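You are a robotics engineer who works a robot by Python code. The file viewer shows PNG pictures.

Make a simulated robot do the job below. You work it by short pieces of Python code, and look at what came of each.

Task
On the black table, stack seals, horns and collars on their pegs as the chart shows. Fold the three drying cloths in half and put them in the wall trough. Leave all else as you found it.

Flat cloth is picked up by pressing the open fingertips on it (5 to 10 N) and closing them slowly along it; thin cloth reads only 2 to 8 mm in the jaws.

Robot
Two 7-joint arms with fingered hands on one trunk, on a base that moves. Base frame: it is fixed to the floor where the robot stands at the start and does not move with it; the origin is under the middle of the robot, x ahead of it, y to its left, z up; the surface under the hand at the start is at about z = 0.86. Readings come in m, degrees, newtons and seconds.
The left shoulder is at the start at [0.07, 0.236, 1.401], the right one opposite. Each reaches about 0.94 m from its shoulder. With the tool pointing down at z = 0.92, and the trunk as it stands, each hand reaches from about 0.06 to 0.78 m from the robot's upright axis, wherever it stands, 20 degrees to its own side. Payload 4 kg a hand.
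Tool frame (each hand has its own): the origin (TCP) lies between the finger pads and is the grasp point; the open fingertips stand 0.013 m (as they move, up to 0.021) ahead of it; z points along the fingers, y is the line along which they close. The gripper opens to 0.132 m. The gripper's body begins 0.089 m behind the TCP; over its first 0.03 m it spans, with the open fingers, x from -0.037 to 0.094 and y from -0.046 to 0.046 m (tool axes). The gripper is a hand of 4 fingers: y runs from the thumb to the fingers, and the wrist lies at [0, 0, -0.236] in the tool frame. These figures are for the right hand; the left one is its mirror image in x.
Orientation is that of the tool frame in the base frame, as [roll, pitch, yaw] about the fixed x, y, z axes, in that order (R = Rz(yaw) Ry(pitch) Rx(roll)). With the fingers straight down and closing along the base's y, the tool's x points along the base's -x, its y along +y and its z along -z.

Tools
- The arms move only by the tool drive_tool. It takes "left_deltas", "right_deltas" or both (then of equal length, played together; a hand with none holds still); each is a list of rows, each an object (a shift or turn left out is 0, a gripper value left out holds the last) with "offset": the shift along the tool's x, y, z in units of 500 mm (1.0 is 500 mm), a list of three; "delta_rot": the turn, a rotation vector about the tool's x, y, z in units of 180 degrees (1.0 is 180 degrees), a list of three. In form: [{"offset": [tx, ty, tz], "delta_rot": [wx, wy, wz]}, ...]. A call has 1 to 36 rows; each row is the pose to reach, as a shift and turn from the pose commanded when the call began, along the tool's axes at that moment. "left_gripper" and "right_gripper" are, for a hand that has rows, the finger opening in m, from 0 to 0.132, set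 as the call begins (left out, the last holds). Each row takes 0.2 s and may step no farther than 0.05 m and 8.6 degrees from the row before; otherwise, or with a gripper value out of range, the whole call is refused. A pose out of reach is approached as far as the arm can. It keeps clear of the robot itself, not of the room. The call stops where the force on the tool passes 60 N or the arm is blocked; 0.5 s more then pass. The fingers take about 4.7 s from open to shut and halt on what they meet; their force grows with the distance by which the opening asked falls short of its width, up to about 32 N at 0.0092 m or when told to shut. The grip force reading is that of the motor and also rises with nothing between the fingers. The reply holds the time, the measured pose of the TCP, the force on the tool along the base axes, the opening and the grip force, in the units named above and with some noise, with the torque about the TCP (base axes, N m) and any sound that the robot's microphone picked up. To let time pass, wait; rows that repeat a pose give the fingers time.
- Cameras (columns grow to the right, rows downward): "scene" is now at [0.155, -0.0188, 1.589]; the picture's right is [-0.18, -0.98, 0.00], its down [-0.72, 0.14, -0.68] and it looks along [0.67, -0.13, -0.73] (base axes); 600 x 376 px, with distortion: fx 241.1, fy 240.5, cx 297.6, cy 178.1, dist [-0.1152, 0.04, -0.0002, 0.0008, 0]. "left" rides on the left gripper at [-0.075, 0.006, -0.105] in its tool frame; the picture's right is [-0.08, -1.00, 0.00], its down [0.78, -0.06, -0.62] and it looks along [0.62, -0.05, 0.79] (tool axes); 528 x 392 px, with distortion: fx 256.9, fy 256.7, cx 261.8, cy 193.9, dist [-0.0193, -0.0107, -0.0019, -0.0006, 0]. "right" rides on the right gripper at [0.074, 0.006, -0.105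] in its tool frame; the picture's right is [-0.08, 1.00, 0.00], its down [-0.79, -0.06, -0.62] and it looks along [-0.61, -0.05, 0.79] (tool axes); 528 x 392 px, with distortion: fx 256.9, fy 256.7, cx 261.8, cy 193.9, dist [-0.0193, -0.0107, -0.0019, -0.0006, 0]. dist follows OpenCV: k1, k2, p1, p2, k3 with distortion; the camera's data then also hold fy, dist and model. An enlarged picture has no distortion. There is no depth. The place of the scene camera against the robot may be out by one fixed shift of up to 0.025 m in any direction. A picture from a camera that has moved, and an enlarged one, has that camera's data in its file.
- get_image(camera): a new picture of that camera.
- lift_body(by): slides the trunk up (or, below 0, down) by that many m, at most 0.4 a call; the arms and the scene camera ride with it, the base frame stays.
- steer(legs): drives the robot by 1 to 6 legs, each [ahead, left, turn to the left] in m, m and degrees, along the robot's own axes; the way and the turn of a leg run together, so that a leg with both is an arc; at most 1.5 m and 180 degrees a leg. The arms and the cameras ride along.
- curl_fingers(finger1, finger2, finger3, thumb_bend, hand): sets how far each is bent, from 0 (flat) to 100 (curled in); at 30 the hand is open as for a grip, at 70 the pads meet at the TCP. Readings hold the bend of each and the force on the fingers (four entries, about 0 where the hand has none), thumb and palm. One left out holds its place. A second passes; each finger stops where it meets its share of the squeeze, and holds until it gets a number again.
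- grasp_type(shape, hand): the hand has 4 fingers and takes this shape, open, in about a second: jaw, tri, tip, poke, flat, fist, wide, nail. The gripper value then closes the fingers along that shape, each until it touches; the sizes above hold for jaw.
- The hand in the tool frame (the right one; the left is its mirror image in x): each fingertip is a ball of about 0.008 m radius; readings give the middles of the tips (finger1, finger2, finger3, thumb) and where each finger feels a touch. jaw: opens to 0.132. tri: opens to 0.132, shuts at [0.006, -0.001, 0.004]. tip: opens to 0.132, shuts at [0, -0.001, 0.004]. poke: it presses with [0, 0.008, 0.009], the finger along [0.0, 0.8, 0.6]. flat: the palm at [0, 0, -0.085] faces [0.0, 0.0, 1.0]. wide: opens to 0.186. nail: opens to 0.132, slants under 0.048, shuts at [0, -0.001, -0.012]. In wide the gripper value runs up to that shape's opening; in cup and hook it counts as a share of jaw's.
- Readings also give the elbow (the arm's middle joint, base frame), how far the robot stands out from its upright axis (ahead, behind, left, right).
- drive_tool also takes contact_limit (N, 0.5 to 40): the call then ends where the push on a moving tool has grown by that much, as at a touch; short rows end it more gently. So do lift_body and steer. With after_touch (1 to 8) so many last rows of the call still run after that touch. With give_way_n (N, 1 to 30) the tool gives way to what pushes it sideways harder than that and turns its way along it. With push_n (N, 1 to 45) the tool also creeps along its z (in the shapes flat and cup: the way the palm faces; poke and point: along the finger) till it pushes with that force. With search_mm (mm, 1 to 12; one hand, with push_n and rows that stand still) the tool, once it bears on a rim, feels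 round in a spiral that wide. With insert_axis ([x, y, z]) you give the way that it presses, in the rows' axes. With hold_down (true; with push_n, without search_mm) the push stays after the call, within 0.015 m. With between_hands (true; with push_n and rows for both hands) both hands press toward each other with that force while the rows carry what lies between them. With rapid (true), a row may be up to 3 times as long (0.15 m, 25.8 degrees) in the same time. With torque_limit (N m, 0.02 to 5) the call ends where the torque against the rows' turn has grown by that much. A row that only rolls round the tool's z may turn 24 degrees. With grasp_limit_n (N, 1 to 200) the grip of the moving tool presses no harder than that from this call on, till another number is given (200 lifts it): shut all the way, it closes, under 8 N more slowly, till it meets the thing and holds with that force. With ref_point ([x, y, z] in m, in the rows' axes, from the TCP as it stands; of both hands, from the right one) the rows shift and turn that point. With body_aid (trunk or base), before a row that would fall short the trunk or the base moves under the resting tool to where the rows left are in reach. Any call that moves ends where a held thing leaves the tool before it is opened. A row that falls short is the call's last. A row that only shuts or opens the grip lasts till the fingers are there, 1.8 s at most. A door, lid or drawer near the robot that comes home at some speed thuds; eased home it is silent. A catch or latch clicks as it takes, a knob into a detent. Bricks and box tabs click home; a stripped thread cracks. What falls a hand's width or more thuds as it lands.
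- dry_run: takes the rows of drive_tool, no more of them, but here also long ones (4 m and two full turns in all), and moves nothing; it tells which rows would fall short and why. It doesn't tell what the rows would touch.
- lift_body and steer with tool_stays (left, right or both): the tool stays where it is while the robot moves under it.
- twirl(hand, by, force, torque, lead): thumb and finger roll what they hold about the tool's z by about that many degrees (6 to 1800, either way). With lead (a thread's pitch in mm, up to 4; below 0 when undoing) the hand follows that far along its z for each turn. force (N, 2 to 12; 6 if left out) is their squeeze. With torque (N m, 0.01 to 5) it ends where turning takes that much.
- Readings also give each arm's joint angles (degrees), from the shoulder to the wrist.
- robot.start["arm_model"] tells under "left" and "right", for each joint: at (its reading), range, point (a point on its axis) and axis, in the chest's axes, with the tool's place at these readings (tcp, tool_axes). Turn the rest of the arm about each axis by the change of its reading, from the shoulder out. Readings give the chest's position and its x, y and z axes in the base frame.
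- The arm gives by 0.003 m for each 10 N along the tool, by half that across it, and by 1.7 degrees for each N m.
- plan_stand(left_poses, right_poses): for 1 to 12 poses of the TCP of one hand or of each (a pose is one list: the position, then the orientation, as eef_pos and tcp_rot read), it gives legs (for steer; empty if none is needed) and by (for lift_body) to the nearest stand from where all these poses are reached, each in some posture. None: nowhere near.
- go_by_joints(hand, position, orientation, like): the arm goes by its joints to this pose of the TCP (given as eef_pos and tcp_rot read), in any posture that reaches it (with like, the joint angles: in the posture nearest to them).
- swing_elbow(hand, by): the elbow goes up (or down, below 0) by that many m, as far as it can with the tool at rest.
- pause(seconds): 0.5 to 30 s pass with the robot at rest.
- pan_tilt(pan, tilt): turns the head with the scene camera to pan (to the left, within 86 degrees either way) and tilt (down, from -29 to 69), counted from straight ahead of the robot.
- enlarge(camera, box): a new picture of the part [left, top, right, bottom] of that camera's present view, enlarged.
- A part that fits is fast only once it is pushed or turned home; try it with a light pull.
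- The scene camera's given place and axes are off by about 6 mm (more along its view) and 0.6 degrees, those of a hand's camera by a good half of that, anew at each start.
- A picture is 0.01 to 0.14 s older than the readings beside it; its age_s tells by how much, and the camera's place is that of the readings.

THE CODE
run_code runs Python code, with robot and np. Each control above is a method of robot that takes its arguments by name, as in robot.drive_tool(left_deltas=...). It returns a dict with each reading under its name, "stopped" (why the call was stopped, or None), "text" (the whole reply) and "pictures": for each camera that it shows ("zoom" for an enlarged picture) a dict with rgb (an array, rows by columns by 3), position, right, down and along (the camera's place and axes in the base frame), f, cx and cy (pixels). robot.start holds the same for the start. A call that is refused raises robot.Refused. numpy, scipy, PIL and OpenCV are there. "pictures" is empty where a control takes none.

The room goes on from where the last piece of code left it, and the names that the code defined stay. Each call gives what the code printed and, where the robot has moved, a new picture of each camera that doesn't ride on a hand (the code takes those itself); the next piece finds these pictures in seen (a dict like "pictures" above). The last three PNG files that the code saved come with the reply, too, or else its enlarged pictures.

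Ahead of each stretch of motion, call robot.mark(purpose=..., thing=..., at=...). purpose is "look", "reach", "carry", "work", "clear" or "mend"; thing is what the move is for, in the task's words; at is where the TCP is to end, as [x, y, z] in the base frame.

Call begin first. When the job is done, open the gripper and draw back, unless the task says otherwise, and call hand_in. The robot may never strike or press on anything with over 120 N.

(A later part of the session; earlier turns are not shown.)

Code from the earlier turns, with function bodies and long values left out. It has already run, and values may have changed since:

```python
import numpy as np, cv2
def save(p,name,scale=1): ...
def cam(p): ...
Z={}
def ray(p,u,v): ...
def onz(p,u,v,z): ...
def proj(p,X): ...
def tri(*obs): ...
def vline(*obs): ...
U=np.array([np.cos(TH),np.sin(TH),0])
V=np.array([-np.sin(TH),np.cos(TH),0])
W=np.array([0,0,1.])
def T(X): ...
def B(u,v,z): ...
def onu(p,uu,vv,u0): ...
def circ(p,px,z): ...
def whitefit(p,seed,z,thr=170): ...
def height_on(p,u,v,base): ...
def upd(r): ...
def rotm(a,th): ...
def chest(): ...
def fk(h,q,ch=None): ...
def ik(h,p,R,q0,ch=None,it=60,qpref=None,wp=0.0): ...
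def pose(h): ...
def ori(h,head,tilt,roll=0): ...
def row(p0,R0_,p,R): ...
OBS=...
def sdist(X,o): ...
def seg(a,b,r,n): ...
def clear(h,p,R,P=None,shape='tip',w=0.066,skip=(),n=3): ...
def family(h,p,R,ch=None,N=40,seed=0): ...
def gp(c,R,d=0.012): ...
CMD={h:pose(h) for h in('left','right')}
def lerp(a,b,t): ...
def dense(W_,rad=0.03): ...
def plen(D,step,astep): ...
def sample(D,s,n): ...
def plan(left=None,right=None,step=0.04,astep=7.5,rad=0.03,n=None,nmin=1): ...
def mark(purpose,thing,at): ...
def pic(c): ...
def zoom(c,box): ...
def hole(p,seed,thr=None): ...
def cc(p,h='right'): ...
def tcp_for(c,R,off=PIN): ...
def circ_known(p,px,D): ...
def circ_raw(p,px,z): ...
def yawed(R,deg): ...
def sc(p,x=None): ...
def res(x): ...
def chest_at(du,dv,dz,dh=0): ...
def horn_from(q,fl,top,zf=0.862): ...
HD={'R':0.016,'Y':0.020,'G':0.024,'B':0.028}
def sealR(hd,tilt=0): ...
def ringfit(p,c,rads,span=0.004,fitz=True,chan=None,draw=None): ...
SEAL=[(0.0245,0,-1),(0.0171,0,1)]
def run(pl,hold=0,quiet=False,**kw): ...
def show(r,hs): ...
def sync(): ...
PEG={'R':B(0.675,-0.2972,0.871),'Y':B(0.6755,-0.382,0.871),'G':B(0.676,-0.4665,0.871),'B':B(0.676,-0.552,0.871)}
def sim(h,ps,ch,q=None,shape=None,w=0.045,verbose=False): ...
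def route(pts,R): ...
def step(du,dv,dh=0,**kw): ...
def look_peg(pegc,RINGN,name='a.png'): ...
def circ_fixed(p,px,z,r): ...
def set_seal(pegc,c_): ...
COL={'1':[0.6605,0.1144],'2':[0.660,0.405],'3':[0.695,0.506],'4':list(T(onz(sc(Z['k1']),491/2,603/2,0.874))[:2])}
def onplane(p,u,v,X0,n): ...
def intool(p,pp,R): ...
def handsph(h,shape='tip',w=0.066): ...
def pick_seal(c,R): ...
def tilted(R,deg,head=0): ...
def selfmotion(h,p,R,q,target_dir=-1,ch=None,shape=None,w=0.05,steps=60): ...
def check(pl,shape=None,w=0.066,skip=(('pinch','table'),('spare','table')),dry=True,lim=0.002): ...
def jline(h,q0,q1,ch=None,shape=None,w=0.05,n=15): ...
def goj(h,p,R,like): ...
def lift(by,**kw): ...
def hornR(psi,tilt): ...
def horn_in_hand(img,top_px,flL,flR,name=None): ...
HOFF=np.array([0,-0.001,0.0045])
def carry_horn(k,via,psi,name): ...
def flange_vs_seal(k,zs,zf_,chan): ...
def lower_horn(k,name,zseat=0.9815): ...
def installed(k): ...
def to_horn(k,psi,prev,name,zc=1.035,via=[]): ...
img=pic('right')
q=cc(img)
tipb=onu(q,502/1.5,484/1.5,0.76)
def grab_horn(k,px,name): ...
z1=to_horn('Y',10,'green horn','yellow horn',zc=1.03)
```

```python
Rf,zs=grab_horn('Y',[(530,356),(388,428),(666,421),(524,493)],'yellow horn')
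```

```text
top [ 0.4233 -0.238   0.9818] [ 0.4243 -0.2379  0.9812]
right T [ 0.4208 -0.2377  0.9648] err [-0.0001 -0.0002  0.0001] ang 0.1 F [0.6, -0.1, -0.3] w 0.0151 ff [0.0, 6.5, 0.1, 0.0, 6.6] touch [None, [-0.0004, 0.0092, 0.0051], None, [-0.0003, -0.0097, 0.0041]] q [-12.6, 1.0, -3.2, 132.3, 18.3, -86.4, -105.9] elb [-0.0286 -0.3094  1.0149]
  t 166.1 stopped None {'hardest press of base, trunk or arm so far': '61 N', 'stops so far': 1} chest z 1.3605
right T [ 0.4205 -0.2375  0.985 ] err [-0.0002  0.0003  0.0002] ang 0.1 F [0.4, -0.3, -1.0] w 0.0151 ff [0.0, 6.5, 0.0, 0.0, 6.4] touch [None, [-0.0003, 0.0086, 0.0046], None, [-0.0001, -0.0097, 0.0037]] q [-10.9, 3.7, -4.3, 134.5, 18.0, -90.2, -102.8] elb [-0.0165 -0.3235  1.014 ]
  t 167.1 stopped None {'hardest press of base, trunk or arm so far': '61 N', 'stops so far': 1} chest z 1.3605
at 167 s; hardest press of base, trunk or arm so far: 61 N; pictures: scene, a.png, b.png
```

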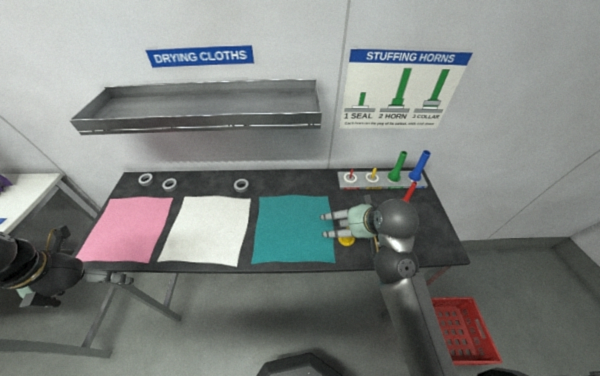

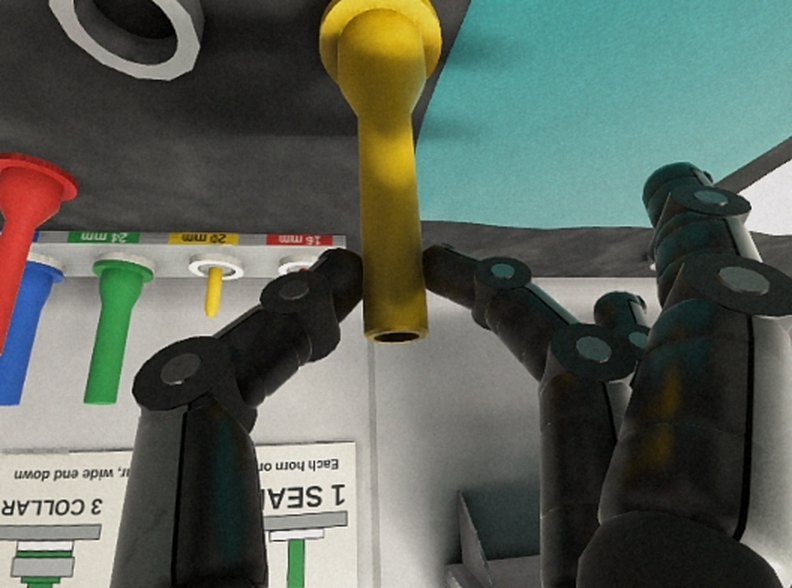

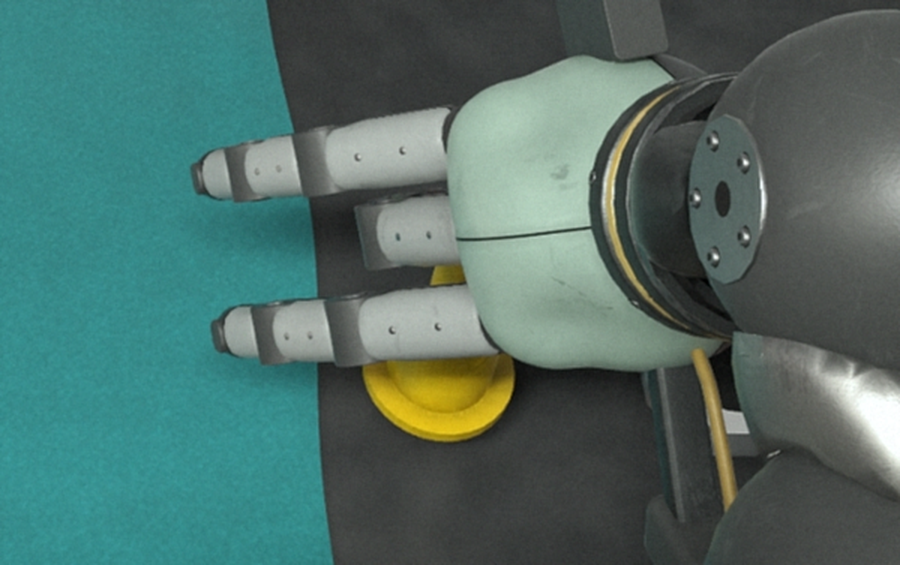

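```python
def carry_horn(k,via,psi,name,first=np.zeros(3)):
    p,R=CMD['right']; pin=p+R@HOFF; ps0=np.degrees(np.arctan2(R[:,2]@V,R[:,2]@U))
    Rn=yawed(R,psi-ps0); zc=pin[2]+0.064
    way=[(p+W*0.064+first,R)]+[(tcp_for(B(u,v,zc),lerp((p,R),(p,Rn),(i+1)/(len(via)+1))[1],HOFF),lerp((p,R),(p,Rn),(i+1)/(len(via)+1))[1]) for i,(u,v) in enumerate(via)]
    way+=[(tcp_for(np.r_[PEG[k][:2],zc],Rn,HOFF),Rn),(tcp_for(np.r_[PEG[k][:2],zc-0.010],Rn,HOFF),Rn)]
    pl=plan(right=way,step=0.032,rad=0.025)
    OBS.pop('h'+k,None)
    assert check(pl,w=0.03)
    fl=min((float(min(sdist(np.array([p_+R_@HOFF-W*dz]),o)[0]-rr for dz,rr in((0.085,0.025),(0.06,0.017),(0.03,0.014),(0,0.014)))),nm) for p_,R_ in pl['right'] for nm,o in OBS.items() if nm[0] in'hi' )
    print('horn clearance',fl); assert fl[0]>0.004
    mark('carry',name,tcp_for(PEG[k]+W*0.111,Rn,HOFF))
    r=run(pl)
PEG['Y']=B(0.6742,-0.3813,0.871)
carry_horn('Y',[],5,'yellow horn',first=U*0.11-V*0.06)
lower_horn('Y','yellow horn')
```

```text
right 11 rows; ikerr 0.000 q [  34.    2.   22.   87.   16.  -88. -125.] margins [ 59.  22. 125.  12.  66.  15.  47.] elbow [ 0.2333 -0.2871  1.0921] [(0.047, 10, 'pinch', 'iG'), (0.069, 10, 'pinch', 'wall'), (0.072, 10, 'spare', 'wall'), (0.09, 10, 'box', 'wall'), (0.091, 10, 'pinch', 'pY')]
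['every row is in reach']
horn clearance (0.04640148102965975, 'iG')
right T [ 0.6717 -0.3813  1.0387] err [ 0.     -0.0008 -0.0003] ang 0.1 F [0.3, -0.2, -0.7] w 0.0151 ff [0.1, 6.4, 0.0, 0.0, 6.5] touch [None, [-0.0004, 0.0097, 0.0056], None, [0.0002, -0.0105, 0.0041]] q [33.6, 2.2, 22.6, 88.8, 13.5, -89.0, -122.4] elb [ 0.2321 -0.2881  1.088 ]
  t 169.8 stopped None {'hardest press of base, trunk or arm so far': '61 N', 'stops so far': 1} chest z 1.3607
right T [ 0.6724 -0.3807  0.9855] err [ 0.0007 -0.0002  0.0068] ang 0.1 F [1.0, -0.3, 0.6] w 0.0151 ff [0.0, 6.8, 0.0, 0.0, 6.9] touch [None, [0.0006, 0.0088, 0.0047], None, [-0.0013, -0.0103, 0.0039]] q [31.2, -0.4, 26.1, 85.0, 10.7, -81.7, -123.1] elb [ 0.2181 -0.2762  1.0782]
  t 172.9 stopped stopped in row 12 (right hand): the force on the tool changed by as much as was asked; the commanded pose now lies on the row's line, as far along as the tool got {'hardest press of base, trunk or arm so far': '61 N', 'stops so far': 1} chest z 1.3606
pin [ 0.675  -0.3815  0.9817]
at 173 s; hardest press of base, trunk or arm so far: 61 N; pictures: scene, a.png, b.png
```

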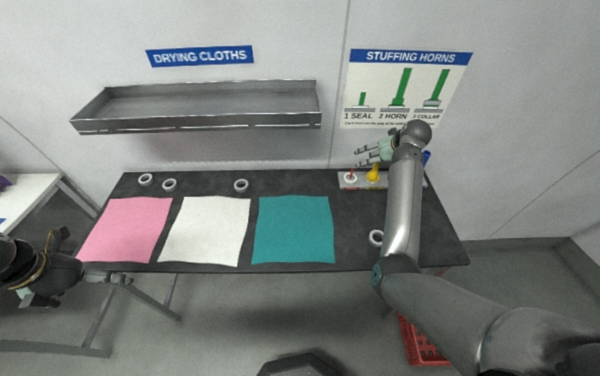

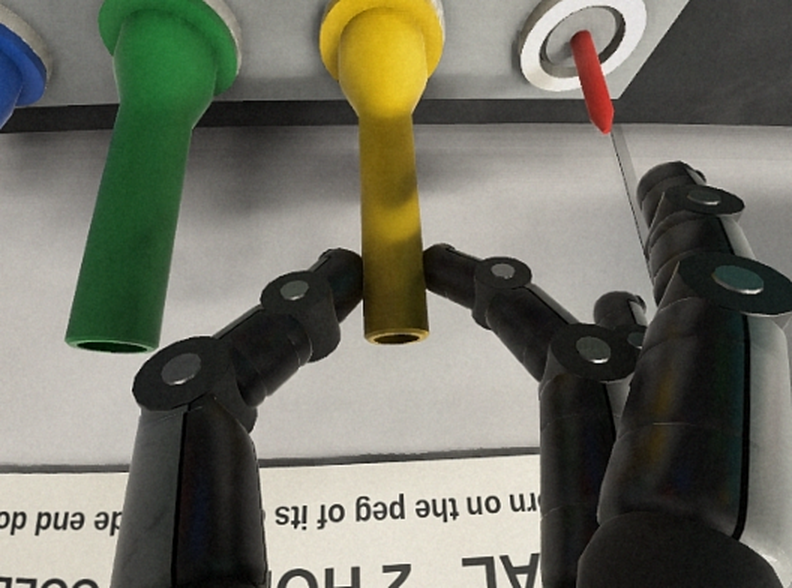

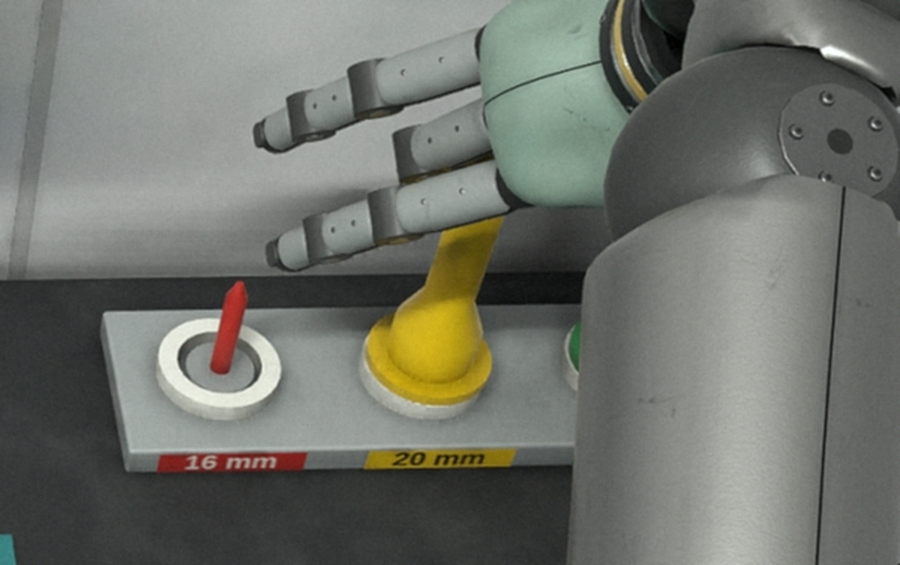

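```python
installed('Y')
z1=to_horn('R',3,'yellow horn','red horn',zc=1.025)
```

```text
right 7 rows; ikerr 0.000 q [  24.   -4.   41.  106.    8.  -95. -134.] margins [ 90.  19. 106.  37.  73.  19.  38.] elbow [ 0.1731 -0.2697  1.0524] [(0.007, 1, 'pinch', 'iY'), (0.015, 6, 'pinch', 'hR'), (0.024, 2, 'pinch', 'iG'), (0.064, 0, 'spare', 'iY'), (0.068, 0, 'pinch', 'wall')]
['every row is in reach']
right T [ 0.5535 -0.4686  1.0069] err [-0.      0.0005  0.0001] ang 0.2 F [0.5, 0.1, -0.4] w 0.0389 ff [0.0, 0.1, 0.0, 0.1, 0.0] touch None q [23.8, -4.1, 42.1, 106.8, 5.6, -95.1, -132.4] elb [ 0.1733 -0.2682  1.0521]
  t 176.4 stopped None {'hardest press of base, trunk or arm so far': '61 N', 'stops so far': 1} chest z 1.3607
at 176 s; hardest press of base, trunk or arm so far: 61 N; pictures: scene, a.png, b.png
```

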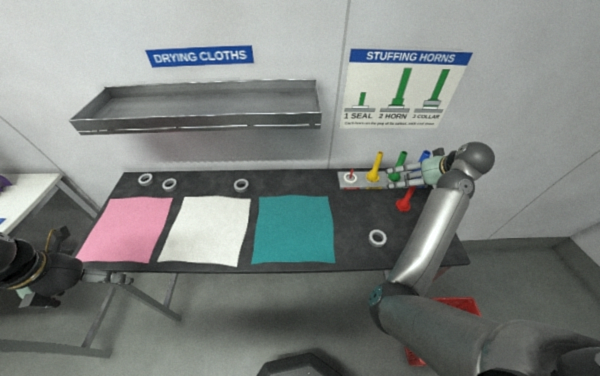

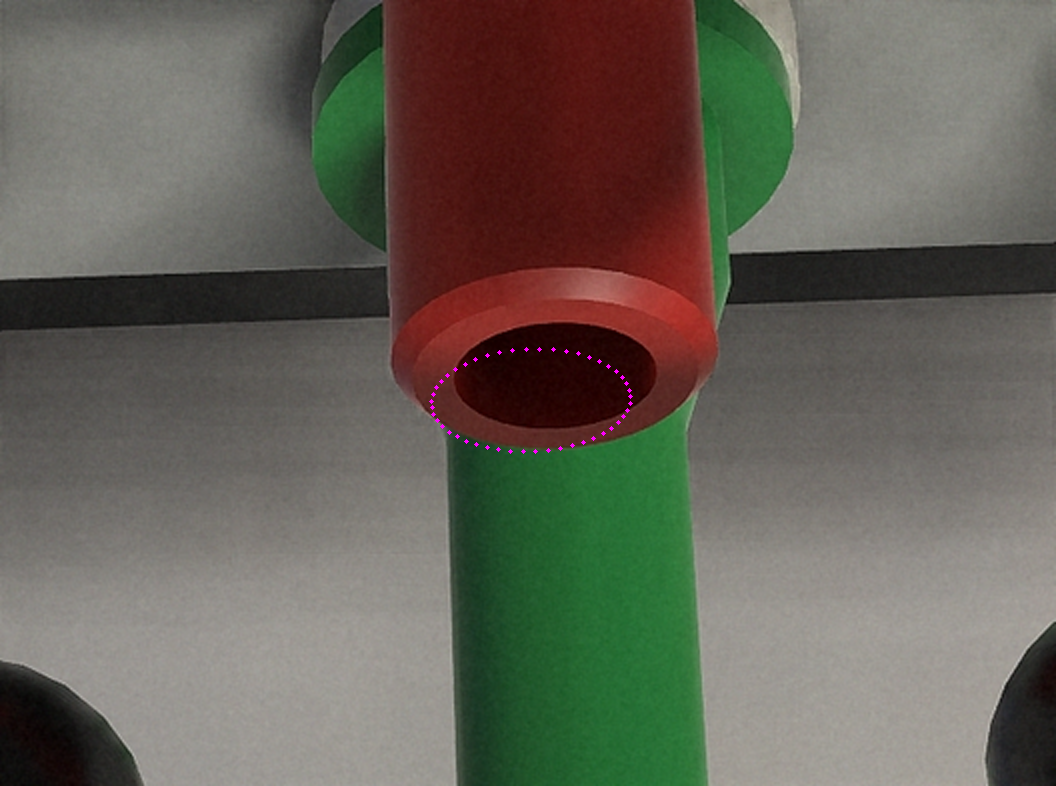

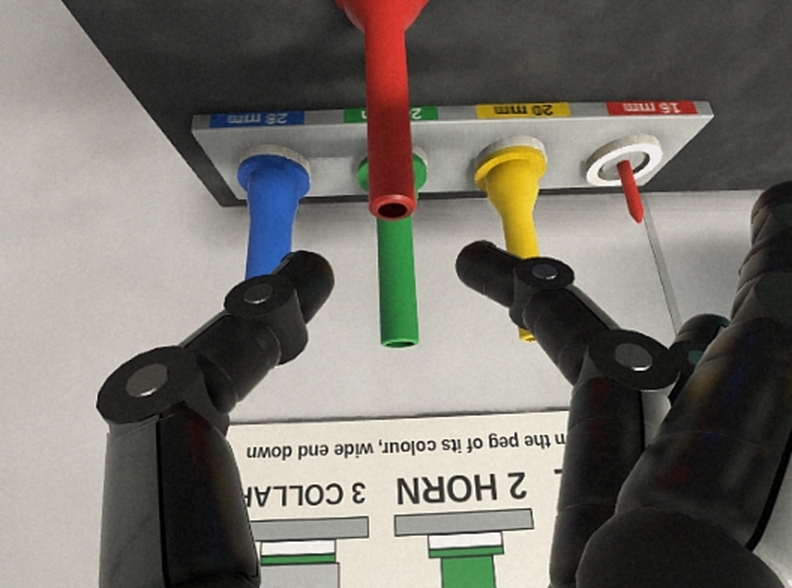

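```python
Rf,zs=grab_horn('R',[(557,322),(454,378),(657,372),(553,428)],'red horn')
```

```text
top [ 0.5536 -0.4687  0.9811] [ 0.5534 -0.4687  0.9812]
right T [ 0.5509 -0.4681  0.9647] err [-0.      0.0002 -0.0001] ang 0.0 F [0.3, -0.3, -0.1] w 0.0115 ff [0.0, 5.9, 0.1, 0.0, 6.0] touch [None, [0.0, 0.0067, 0.0034], None, [0.0003, -0.0097, 0.0015]] q [22.6, -7.1, 45.4, 104.0, 4.1, -89.2, -134.5] elb [ 0.1628 -0.2526  1.0479]
  t 179.8 stopped None {'hardest press of base, trunk or arm so far': '61 N', 'stops so far': 1} chest z 1.3606
right T [ 0.5502 -0.4679  0.9852] err [-0.0006  0.0002  0.0005] ang 0.0 F [0.3, -0.3, -0.7] w 0.0115 ff [0.0, 6.0, 0.1, 0.1, 6.0] touch [None, [0.0008, 0.0055, 0.0043], None, [0.001, -0.009, 0.0019]] q [22.9, -5.9, 43.9, 105.8, 4.3, -92.2, -133.0] elb [ 0.167  -0.2588  1.0489]
  t 180.8 stopped None {'hardest press of base, trunk or arm so far': '61 N', 'stops so far': 1} chest z 1.3606
at 181 s; hardest press of base, trunk or arm so far: 61 N; pictures: scene, a.png, b.png
```

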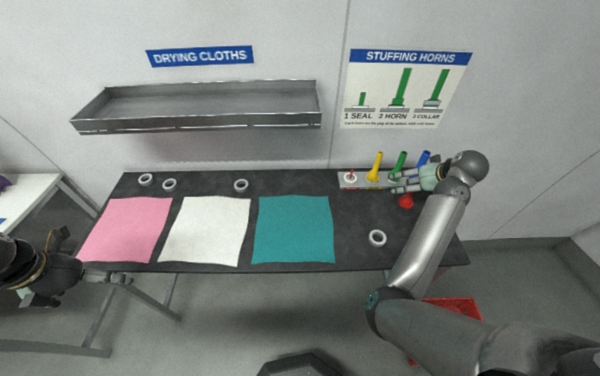

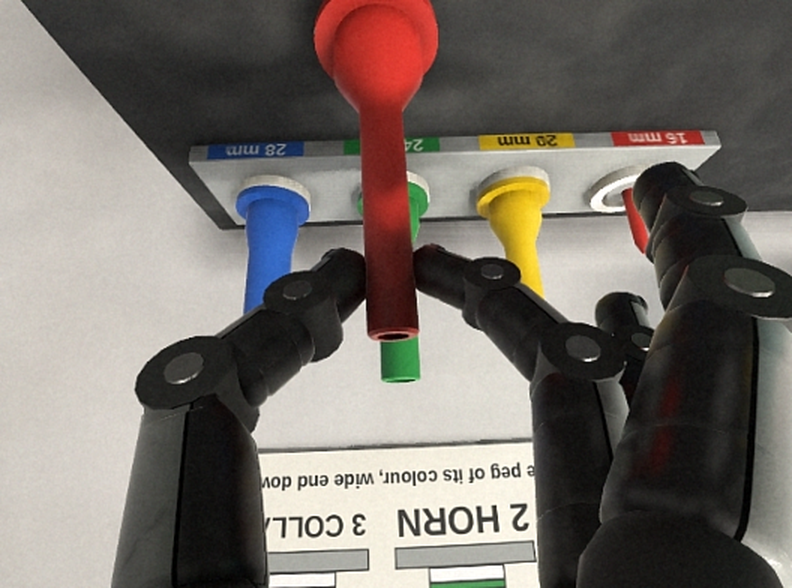

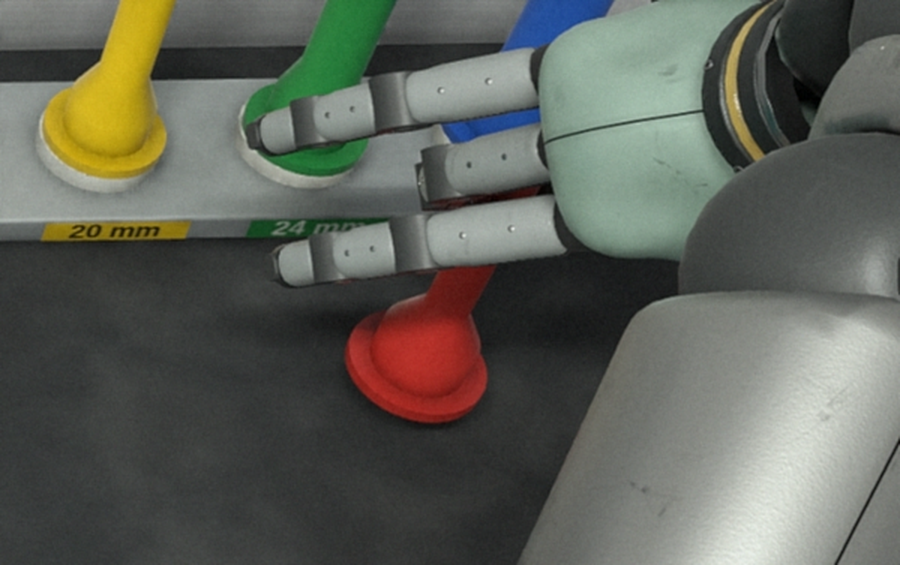

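```python
PEG['R']=B(0.6745,-0.2972,0.871)
HOFF=np.array([0,-0.0024,0.0042])
carry_horn('R',[(0.60,-0.33)],5,'red horn',first=U*0.01+V*0.06)
lower_horn('R','red horn')
HOFF=np.array([0,-0.001,0.0045])
```

```text
right 10 rows; ikerr 0.000 q [  32.    2.   10.   89.    9.  -88. -106.] margins [ 87.  18. 106.  34.  75.  16.  42.] elbow [ 0.2214 -0.2803  1.0822] [(0.049, 7, 'pinch', 'iY'), (0.067, 8, 'spare', 'brkR1'), (0.068, 9, 'pinch', 'wall'), (0.07, 8, 'spare', 'brkR2'), (0.072, 9, 'spare', 'wall')]
['every row is in reach']
horn clearance (0.041019885906599725, 'iY')
right T [ 0.673  -0.2957  1.0391] err [ 0.001  -0.0006 -0.0001] ang 0.3 F [0.1, 0.0, -1.1] w 0.0115 ff [0.0, 6.0, 0.0, 0.1, 6.0] touch [None, [0.0009, 0.007, 0.0046], None, [0.0016, -0.0083, 0.0033]] q [31.1, 1.7, 10.4, 90.6, 10.2, -88.5, -106.9] elb [ 0.2199 -0.2808  1.08  ]
  t 183.2 stopped None {'hardest press of base, trunk or arm so far': '61 N', 'stops so far': 1} chest z 1.3611
right T [ 0.6727 -0.2949  1.0313] err [0.0007 0.0001 0.0522] ang 0.1 F [-0.1, 0.1, -0.9] w 0.0115 ff [0.1, 5.8, 0.0, 0.0, 5.9] touch [None, [0.0016, 0.0056, 0.0037], None, [0.0008, -0.009, 0.002]] q [30.4, 1.4, 10.7, 90.5, 9.9, -87.5, -106.7] elb [ 0.2166 -0.2794  1.0781]
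  t 184.4 stopped stopped in row 3 (right hand): the force on the tool changed by as much as was asked; the commanded pose now lies on the row's line, as far along as the tool got {'hardest press of base, trunk or arm so far': '61 N', 'stops so far': 1} chest z 1.3611
pin [ 0.6752 -0.2971  1.0278]
at 184 s; hardest press of base, trunk or arm so far: 61 N; pictures: scene, a.png, b.png
```

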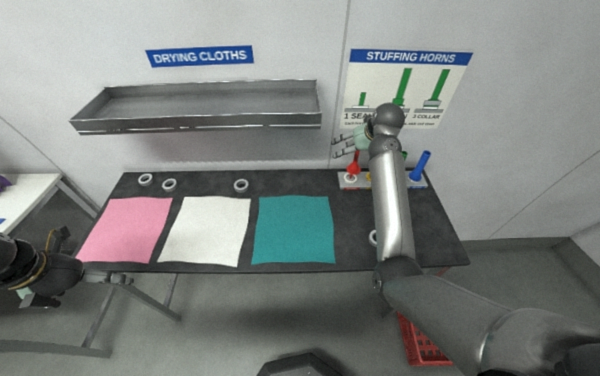

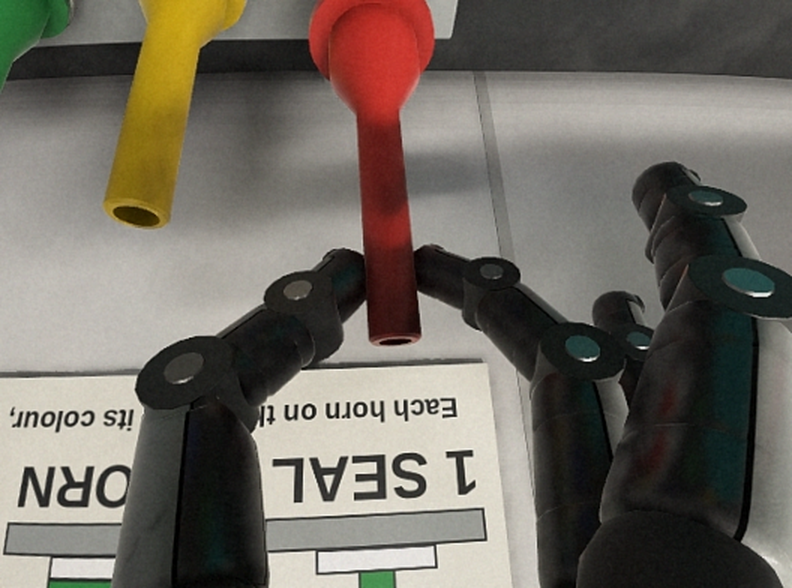

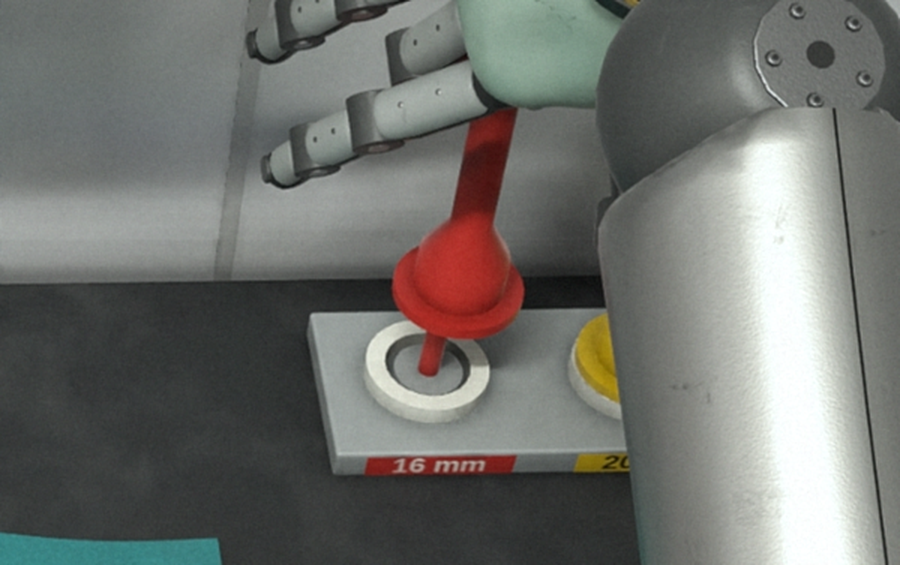

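```python
c=proj(sc(pic('scene')),PEG['R']+W*0.035)[0]
zs=zoom('scene',[c[0]-24,c[1]-17,c[0]+24,c[1]+13]); save(zs,'b.png',2)
q=sc(zs); cs,n=ringfit(q,PEG['R']+W*0.008,SEAL,span=0.004,fitz=False); print('seal',T(cs),n)
red=lambda g:(g[...,0]-g[...,1]).clip(0)
cf,n=ringfit(q,PEG['R']+W*0.0595-V*0.003,[(0.0252,0,-1)],span=0.006,fitz=False,chan=red,draw='b.png'); print('flange',T(cf),n,T(cf-cs))
zf=zoom('right',[195,0,315,90])
cf2,n=ringfit(cc(zf),PEG['R']+W*0.0595-V*0.003,[(0.0250,0,-1)],span=0.006,fitz=False,chan=red,draw='a.png'); print('flange hand cam',T(cf2),n,T(cf2-PEG['R']))
```

```text
seal [ 0.6756 -0.2948  0.879 ] 101
flange [ 0.671  -0.2978  0.9305] 29 [-0.0045 -0.003   0.0515]
flange hand cam [ 0.672  -0.2999  0.9305] 34 [-0.0025 -0.0027  0.0595]
at 184 s; hardest press of base, trunk or arm so far: 61 N; pictures: b.png, a.png
```

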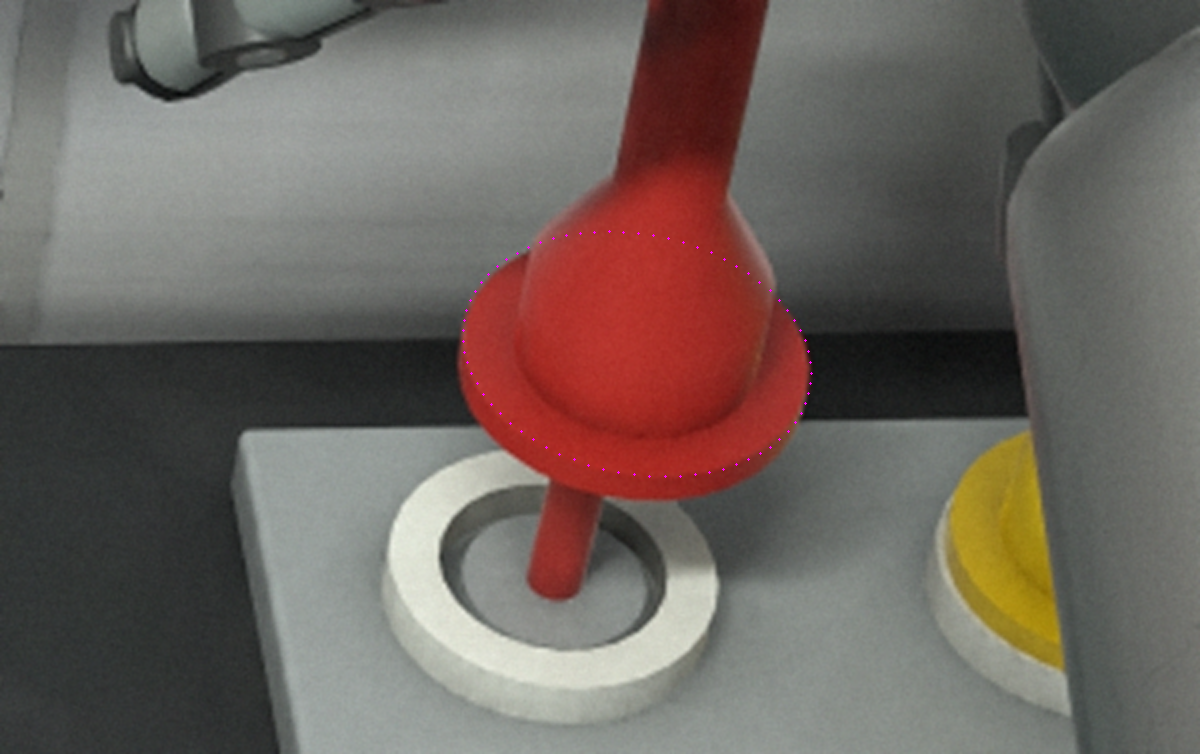

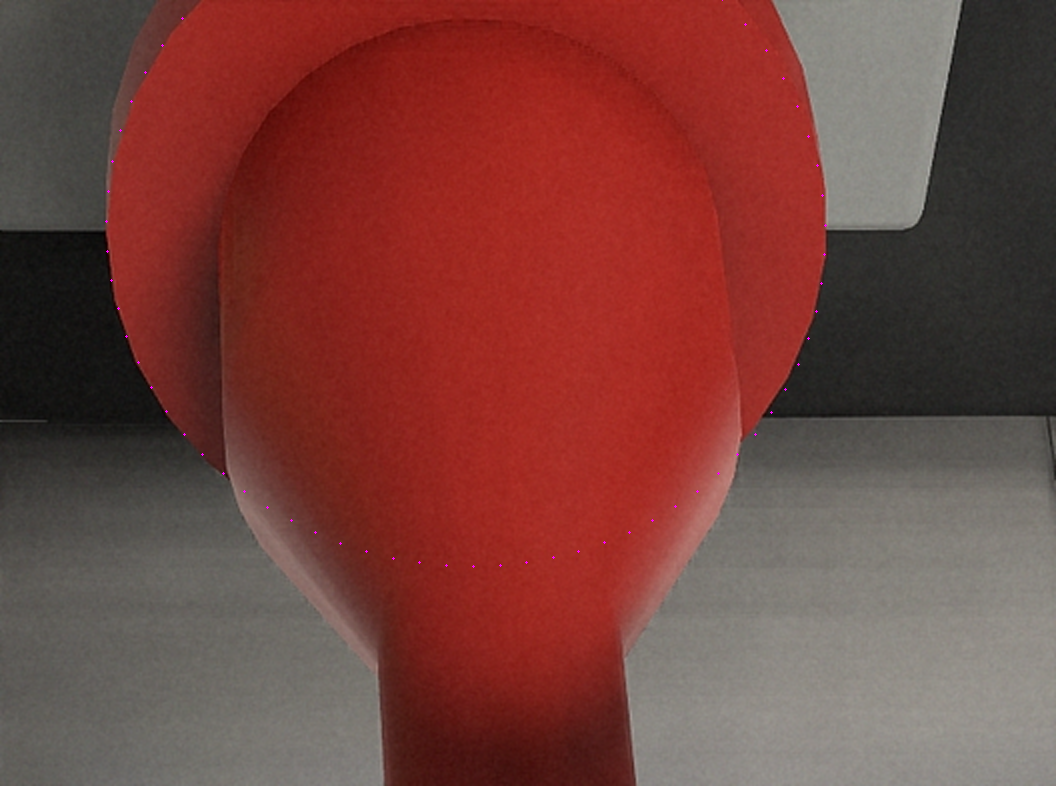

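```python
p,R=CMD['right']; d=U*0.0034+V*0.003
mark('mend','red horn',p-W*0.046)
rows=[(p+W*0.002+d*0.4,R),(p+W*0.002+d,R)]
r=run({'right':rows},quiet=True)
p0=p-U*0.0005+V*0.0003
rows=[(p0-W*x+d*float(np.clip(1-(x-0.010)/0.025,0,1)),R) for x in np.r_[0.001,np.arange(0.004,0.054,0.004)]]
r=run({'right':rows},contact_limit=4)
p,R=pose('right'); print('pin',T(p+R@HOFF))
Rf=pic('right'); save(Rf,'a.png',1.5)
c=proj(sc(pic('scene')),PEG['R']+W*0.035)[0]
zs=zoom('scene',[c[0]-24,c[1]-17,c[0]+24,c[1]+13]); save(zs,'b.png',1.5)
```

```text
right T [ 0.6726 -0.295   0.9905] err [ 0.0004 -0.0004  0.0112] ang 0.0 F [2.2, -0.5, 0.4] w 0.0115 ff [0.0, 6.2, 0.0, 0.0, 6.2] touch [None, [0.0004, 0.0061, 0.0047], None, [0.0015, -0.0091, 0.0016]] q [28.0, 0.0, 12.5, 87.6, 8.1, -81.9, -106.8] elb [ 0.2038 -0.2741  1.0689]
  t 188.3 stopped stopped in row 13 (right hand): the force on the tool changed by as much as was asked; the commanded pose now lies on the row's line, as far along as the tool got {'hardest press of base, trunk or arm so far': '61 N', 'stops so far': 1} chest z 1.3612
pin [ 0.6752 -0.2958  0.9867]
at 188 s; hardest press of base, trunk or arm so far: 61 N; pictures: scene, a.png, b.png
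```

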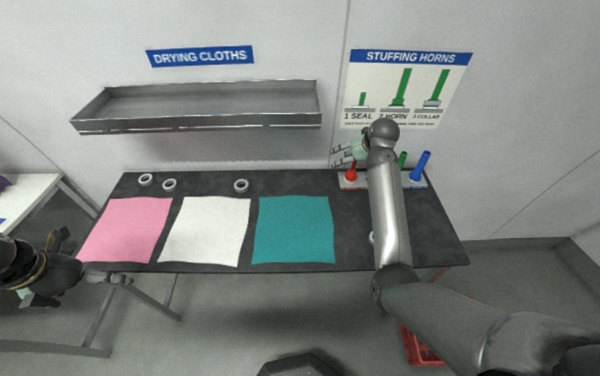

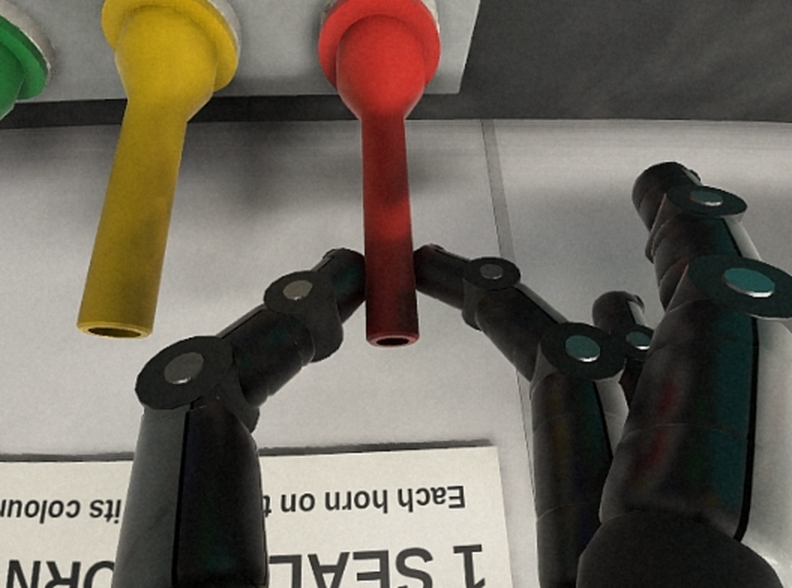

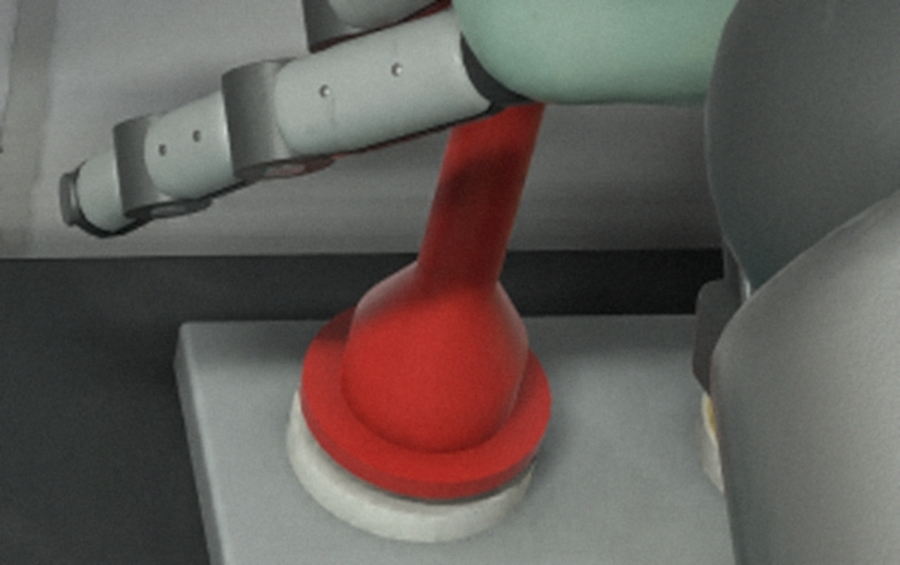

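```python
p,R=CMD['right']; d=np.array([0.002,-0.0002,0])
mark('carry','red horn',p-W*0.006)
r=run({'right':[(p+d-W*x,R) for x in (0.0005,0.003,0.006,0.009,0.012)]},contact_limit=4)
p,R=pose('right'); print('pin',T(p+R@HOFF))
zs=zoom('scene',[c[0]-24,c[1]-17,c[0]+24,c[1]+13]); save(zs,'b.png',1.5)
```

```text
right T [ 0.674  -0.2947  0.9843] err [-0.0006  0.0002  0.0058] ang 0.0 F [1.1, -0.6, 1.4] w 0.0115 ff [0.0, 6.2, 0.0, 0.1, 6.3] touch [None, [0.0008, 0.0062, 0.0039], None, [0.0009, -0.0094, 0.0019]] q [28.0, -0.1, 12.7, 86.6, 7.7, -80.9, -106.6] elb [ 0.2036 -0.2734  1.069 ]
  t 190.0 stopped stopped in row 5 (right hand): the force on the tool changed by as much as was asked; the commanded pose now lies on the row's line, as far along as the tool got {'hardest press of base, trunk or arm so far': '61 N', 'stops so far': 1} chest z 1.3611
pin [ 0.6765 -0.2955  0.9805]
at 190 s; hardest press of base, trunk or arm so far: 61 N; pictures: scene, b.png
```

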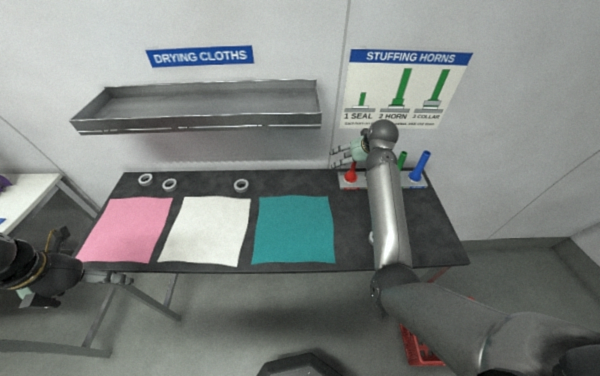

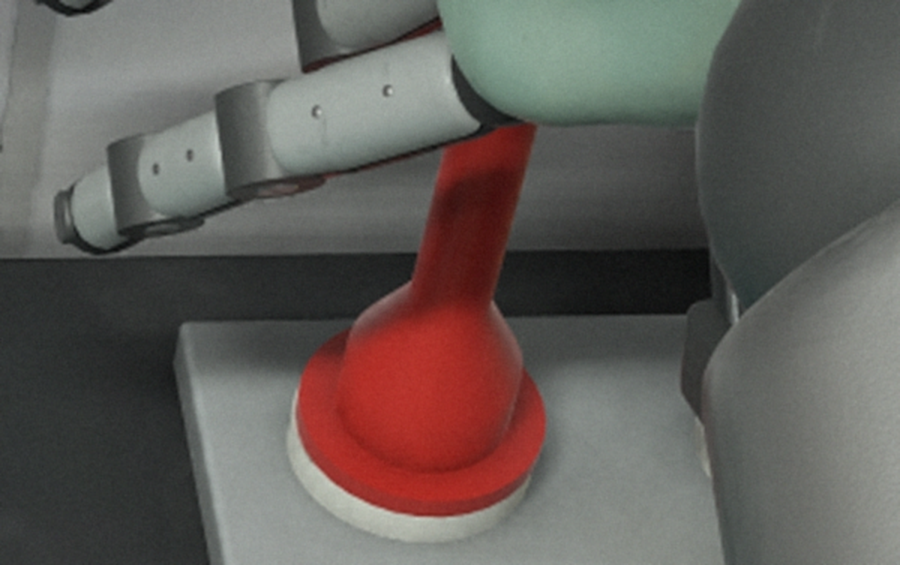

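```python
PEG['R']=B(0.6755,-0.2965,0.871)
installed('R')
for k in 'RYGB':
    OBS['hub'+k]=('cyl',*T(PEG[k])[:2],0.87,0.912,0.018); OBS['col'+k]=('cyl',*T(PEG[k])[:2],0.87,0.90,0.028)
q=sc(Z['k2'])
for nm,(top,bot,l,r_) in {'1':((1036,329),(1035,448),(979,383),(1097,383)),'2':((440,325),(428,446),(372,383),(492,375)),'3':((222,277),(205,392),(146,340),(264,310))}.items():
    a=onz(q,top[0]/2,top[1]/2,0.874); b=onz(q,bot[0]/2,bot[1]/2,0.858); ll=onz(q,l[0]/2,l[1]/2,0.874); rr=onz(q,r_[0]/2,r_[1]/2,0.874)
    print(nm,T((a+b)/2),T((ll+rr)/2),np.linalg.norm(a[:2]-b[:2]),np.linalg.norm(ll-rr))
def colR(h,tilt): return ori('right',h,-tilt)
for tilt in (0,8,14):
    for h in (205,215,225,235,245):
        R=colR(h,tilt); out=[]
        for z_ in (0.914,0.95,1.0):
            out+=clear('right',tcp_for(np.r_[PEG['G'][:2],z_],R,HOFF),R,None,'tip',0.062,skip=('iG','hubG','colG'),n=3)
        print(tilt,h,sorted(set(out))[:3])
```

```text
1 [0.6583 0.113  0.866 ] [0.656  0.1126 0.874 ] 0.05330871184639073 0.0544421083473274
2 [0.6662 0.3928 0.866 ] [0.6644 0.3919 0.874 ] 0.05433756095349794 0.0547236600099111
3 [0.696  0.5016 0.866 ] [0.6959 0.5032 0.874 ] 0.05332347016011825 0.05389966569436397
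0 205 [(-0.007, 'spare', 'iY'), (0.011, 'spare', 'hubY'), (0.012, 'spare', 'iY')]
0 215 [(0.004, 'spare', 'iY'), (0.02, 'pinch', 'colY'), (0.02, 'spare', 'hubY')]
0 225 [(0.015, 'spare', 'iY'), (0.021, 'body', 'iB'), (0.023, 'body', 'iY')]
0 235 [(0.023, 'body', 'iB'), (0.024, 'spare', 'iY'), (0.025, 'body', 'iY')]
0 245 [(0.014, 'cam', 'iB'), (0.026, 'body', 'iB'), (0.029, 'body', 'iY')]
8 205 [(-0.001, 'spare', 'iY'), (0.014, 'pinch', 'colY'), (0.014, 'spare', 'hubY')]
8 215 [(0.012, 'spare', 'iY'), (0.013, 'body', 'iB'), (0.02, 'pinch', 'colY')]
8 225 [(0.01, 'body', 'iB'), (0.023, 'spare', 'iY'), (0.026, 'pinch', 'colY')]
8 235 [(0.009, 'body', 'iB'), (0.022, 'cam', 'iB'), (0.032, 'pinch', 'colY')]
8 245 [(0.009, 'cam', 'iB'), (0.011, 'body', 'iB'), (0.035, 'cam', 'iB')]
14 205 [(0.003, 'spare', 'iY'), (0.014, 'pinch', 'colY'), (0.016, 'spare', 'hubY')]
14 215 [(0.01, 'body', 'iB'), (0.017, 'spare', 'iY'), (0.019, 'pinch', 'colY')]
14 225 [(0.003, 'body', 'iB'), (0.025, 'pinch', 'colY'), (0.026, 'pinch', 'iB')]
14 235 [(-0.0, 'body', 'iB'), (0.02, 'cam', 'iB'), (0.028, 'pinch', 'iB')]
14 245 [(0.0, 'body', 'iB'), (0.007, 'cam', 'iB'), (0.029, 'cam', 'iB')]
at 190 s; hardest press of base, trunk or arm so far: 61 N; pictures: none, as the robot has not moved
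```

```python
COL.update({'1':[0.661,0.113],'2':[0.669,0.393],'3':[0.700,0.503],'4':[0.428,-0.343]})
for k,v in COL.items(): OBS['c'+k]=('cyl',*v,0.858,0.875,0.028)
p,R=CMD['right']
mark('clear','red horn',p+W*0.04)
r=run({'right':[(p,R)]},right_gripper=0.034,quiet=True)
c4=B(*COL['4'],0.874); Rc=colR(215,0)
way=[(p+W*0.038-U*0.02,R),(B(0.56,-0.32,1.0),colR(195,28)),(B(0.44,-0.34,0.935),colR(210,14)),(tcp_for(c4+W*0.022,Rc,HOFF),colR(215,3))]
pl=plan(right=way,step=0.036,astep=6,rad=0.025); assert check(pl,w=0.066)
mark('reach','collar',tcp_for(c4,Rc,HOFF))
r=run(pl,right_gripper=0.068)
za=zoom('right',[160,70,360,220]); save(za,'a.png',2)
```

```text
right 11 rows; ikerr 0.000 q [   7.   -3.   22.  108.   -8. -112. -130.] margins [ 73.  14. 119.  30.  76.   3.  39.] elbow [ 0.0841 -0.2799  1.0206] [(0.009, 10, 'pinch', 'c4'), (0.02, 0, 'pinch', 'iR'), (0.026, 0, 'pinch', 'iY'), (0.068, 0, 'spare', 'iR'), (0.071, 10, 'spare', 'c4')]
['every row is in reach']
right T [ 0.4265 -0.3436  0.9006] err [-0.0009 -0.0014  0.0001] ang 0.4 F [0.3, -0.2, -0.2] w 0.0667 ff [0.0, 0.0, 0.0, 0.0, 0.1] touch None q [6.8, -2.8, 21.7, 108.8, -8.2, -112.3, -129.7] elb [ 0.0822 -0.2816  1.0199]
  t 194.2 stopped None {'hardest press of base, trunk or arm so far': '61 N', 'stops so far': 1} chest z 1.3613
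at 194 s; hardest press of base, trunk or arm so far: 61 N; pictures: scene, a.png
```

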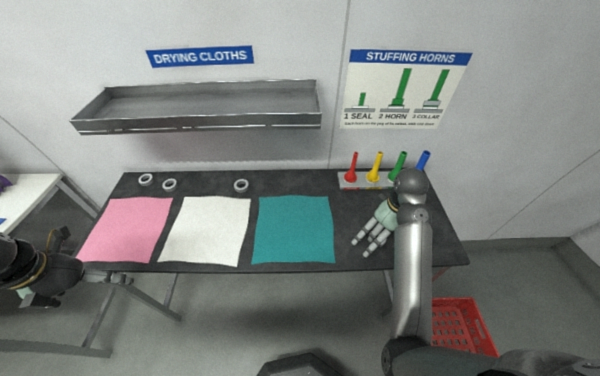

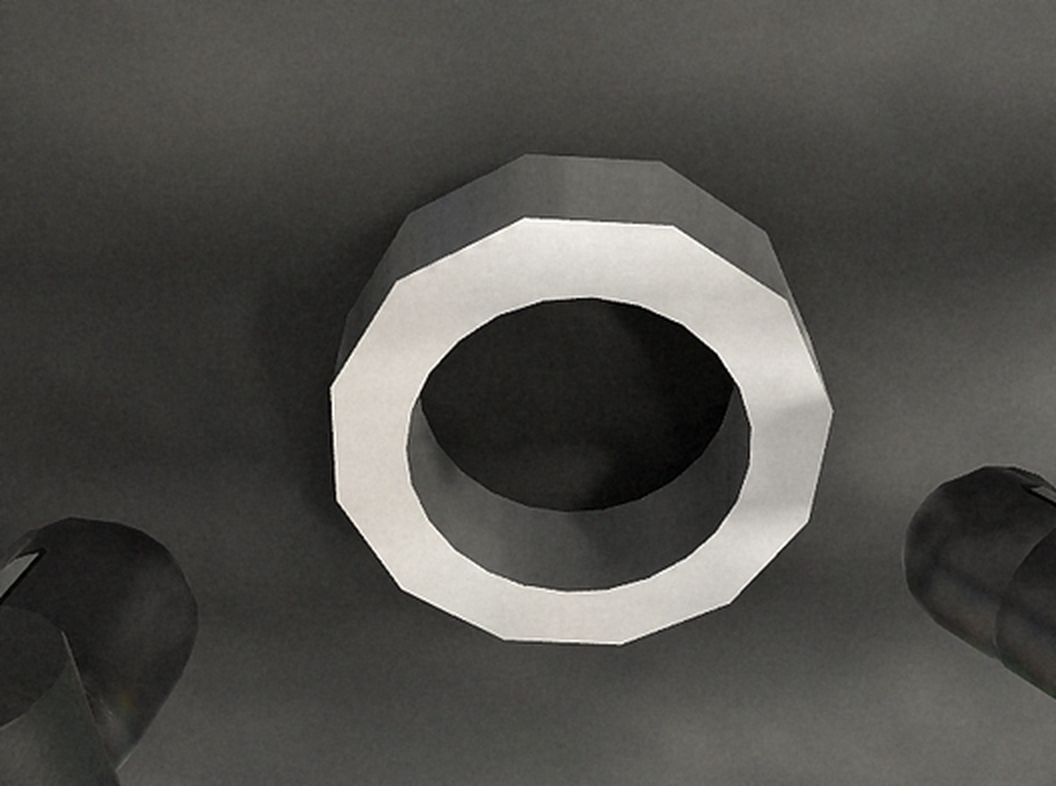

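```python
q=cc(za)
cor=np.array([(525,218),(673,226),(786,298),(832,410),(808,521),(730,603),(622,645),(503,639),(402,588),(337,498),(331,388),(397,282)])/2
for z_ in (0.872,0.874,0.876):
    print(circ(q,cor,z_),circ(q,np.array([(585,298),(406,445),(751,440),(575,591)])/2,z_))
a=onz(q,525/2,218/2,0.875); print('height',height_on(q,527/2,154/2,a))
def flat_heading(q,cor,z_,h0):
    c=circ_raw(q,cor,z_)[0]; A=[np.arctan2(*(T(onz(q,u,v,z_)-c)[[1,0]])) for u,v in cor]
    a=np.degrees(np.angle(np.exp(12j*np.array(A)).sum())/12)+15   # a flat's normal
    return c,h0+((a-h0+15)%30-15)
print(flat_heading(q,cor,0.875,215))
zs=zoom('scene',[335,140,445,195]); save(zs,'b.png',2)
```

```text
(array([ 0.4255, -0.3398,  0.872 ]), np.float64(0.0545), 0.0002) (array([ 0.4255, -0.34  ,  0.872 ]), np.float64(0.0371), 0.0)
(array([ 0.4244, -0.3406,  0.874 ]), np.float64(0.0536), 0.0002) (array([ 0.4244, -0.3407,  0.874 ]), np.float64(0.0365), 0.0)
(array([ 0.4234, -0.3413,  0.876 ]), np.float64(0.0527), 0.0002) (array([ 0.4234, -0.3414,  0.876 ]), np.float64(0.0359), 0.0)
height (np.float64(0.8591145104474632), np.float64(0.00013222027302130614))
(array([ 0.3649, -0.4034,  0.875 ]), np.float64(207.63586836368714))
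at 194 s; hardest press of base, trunk or arm so far: 61 N; pictures: b.png
```

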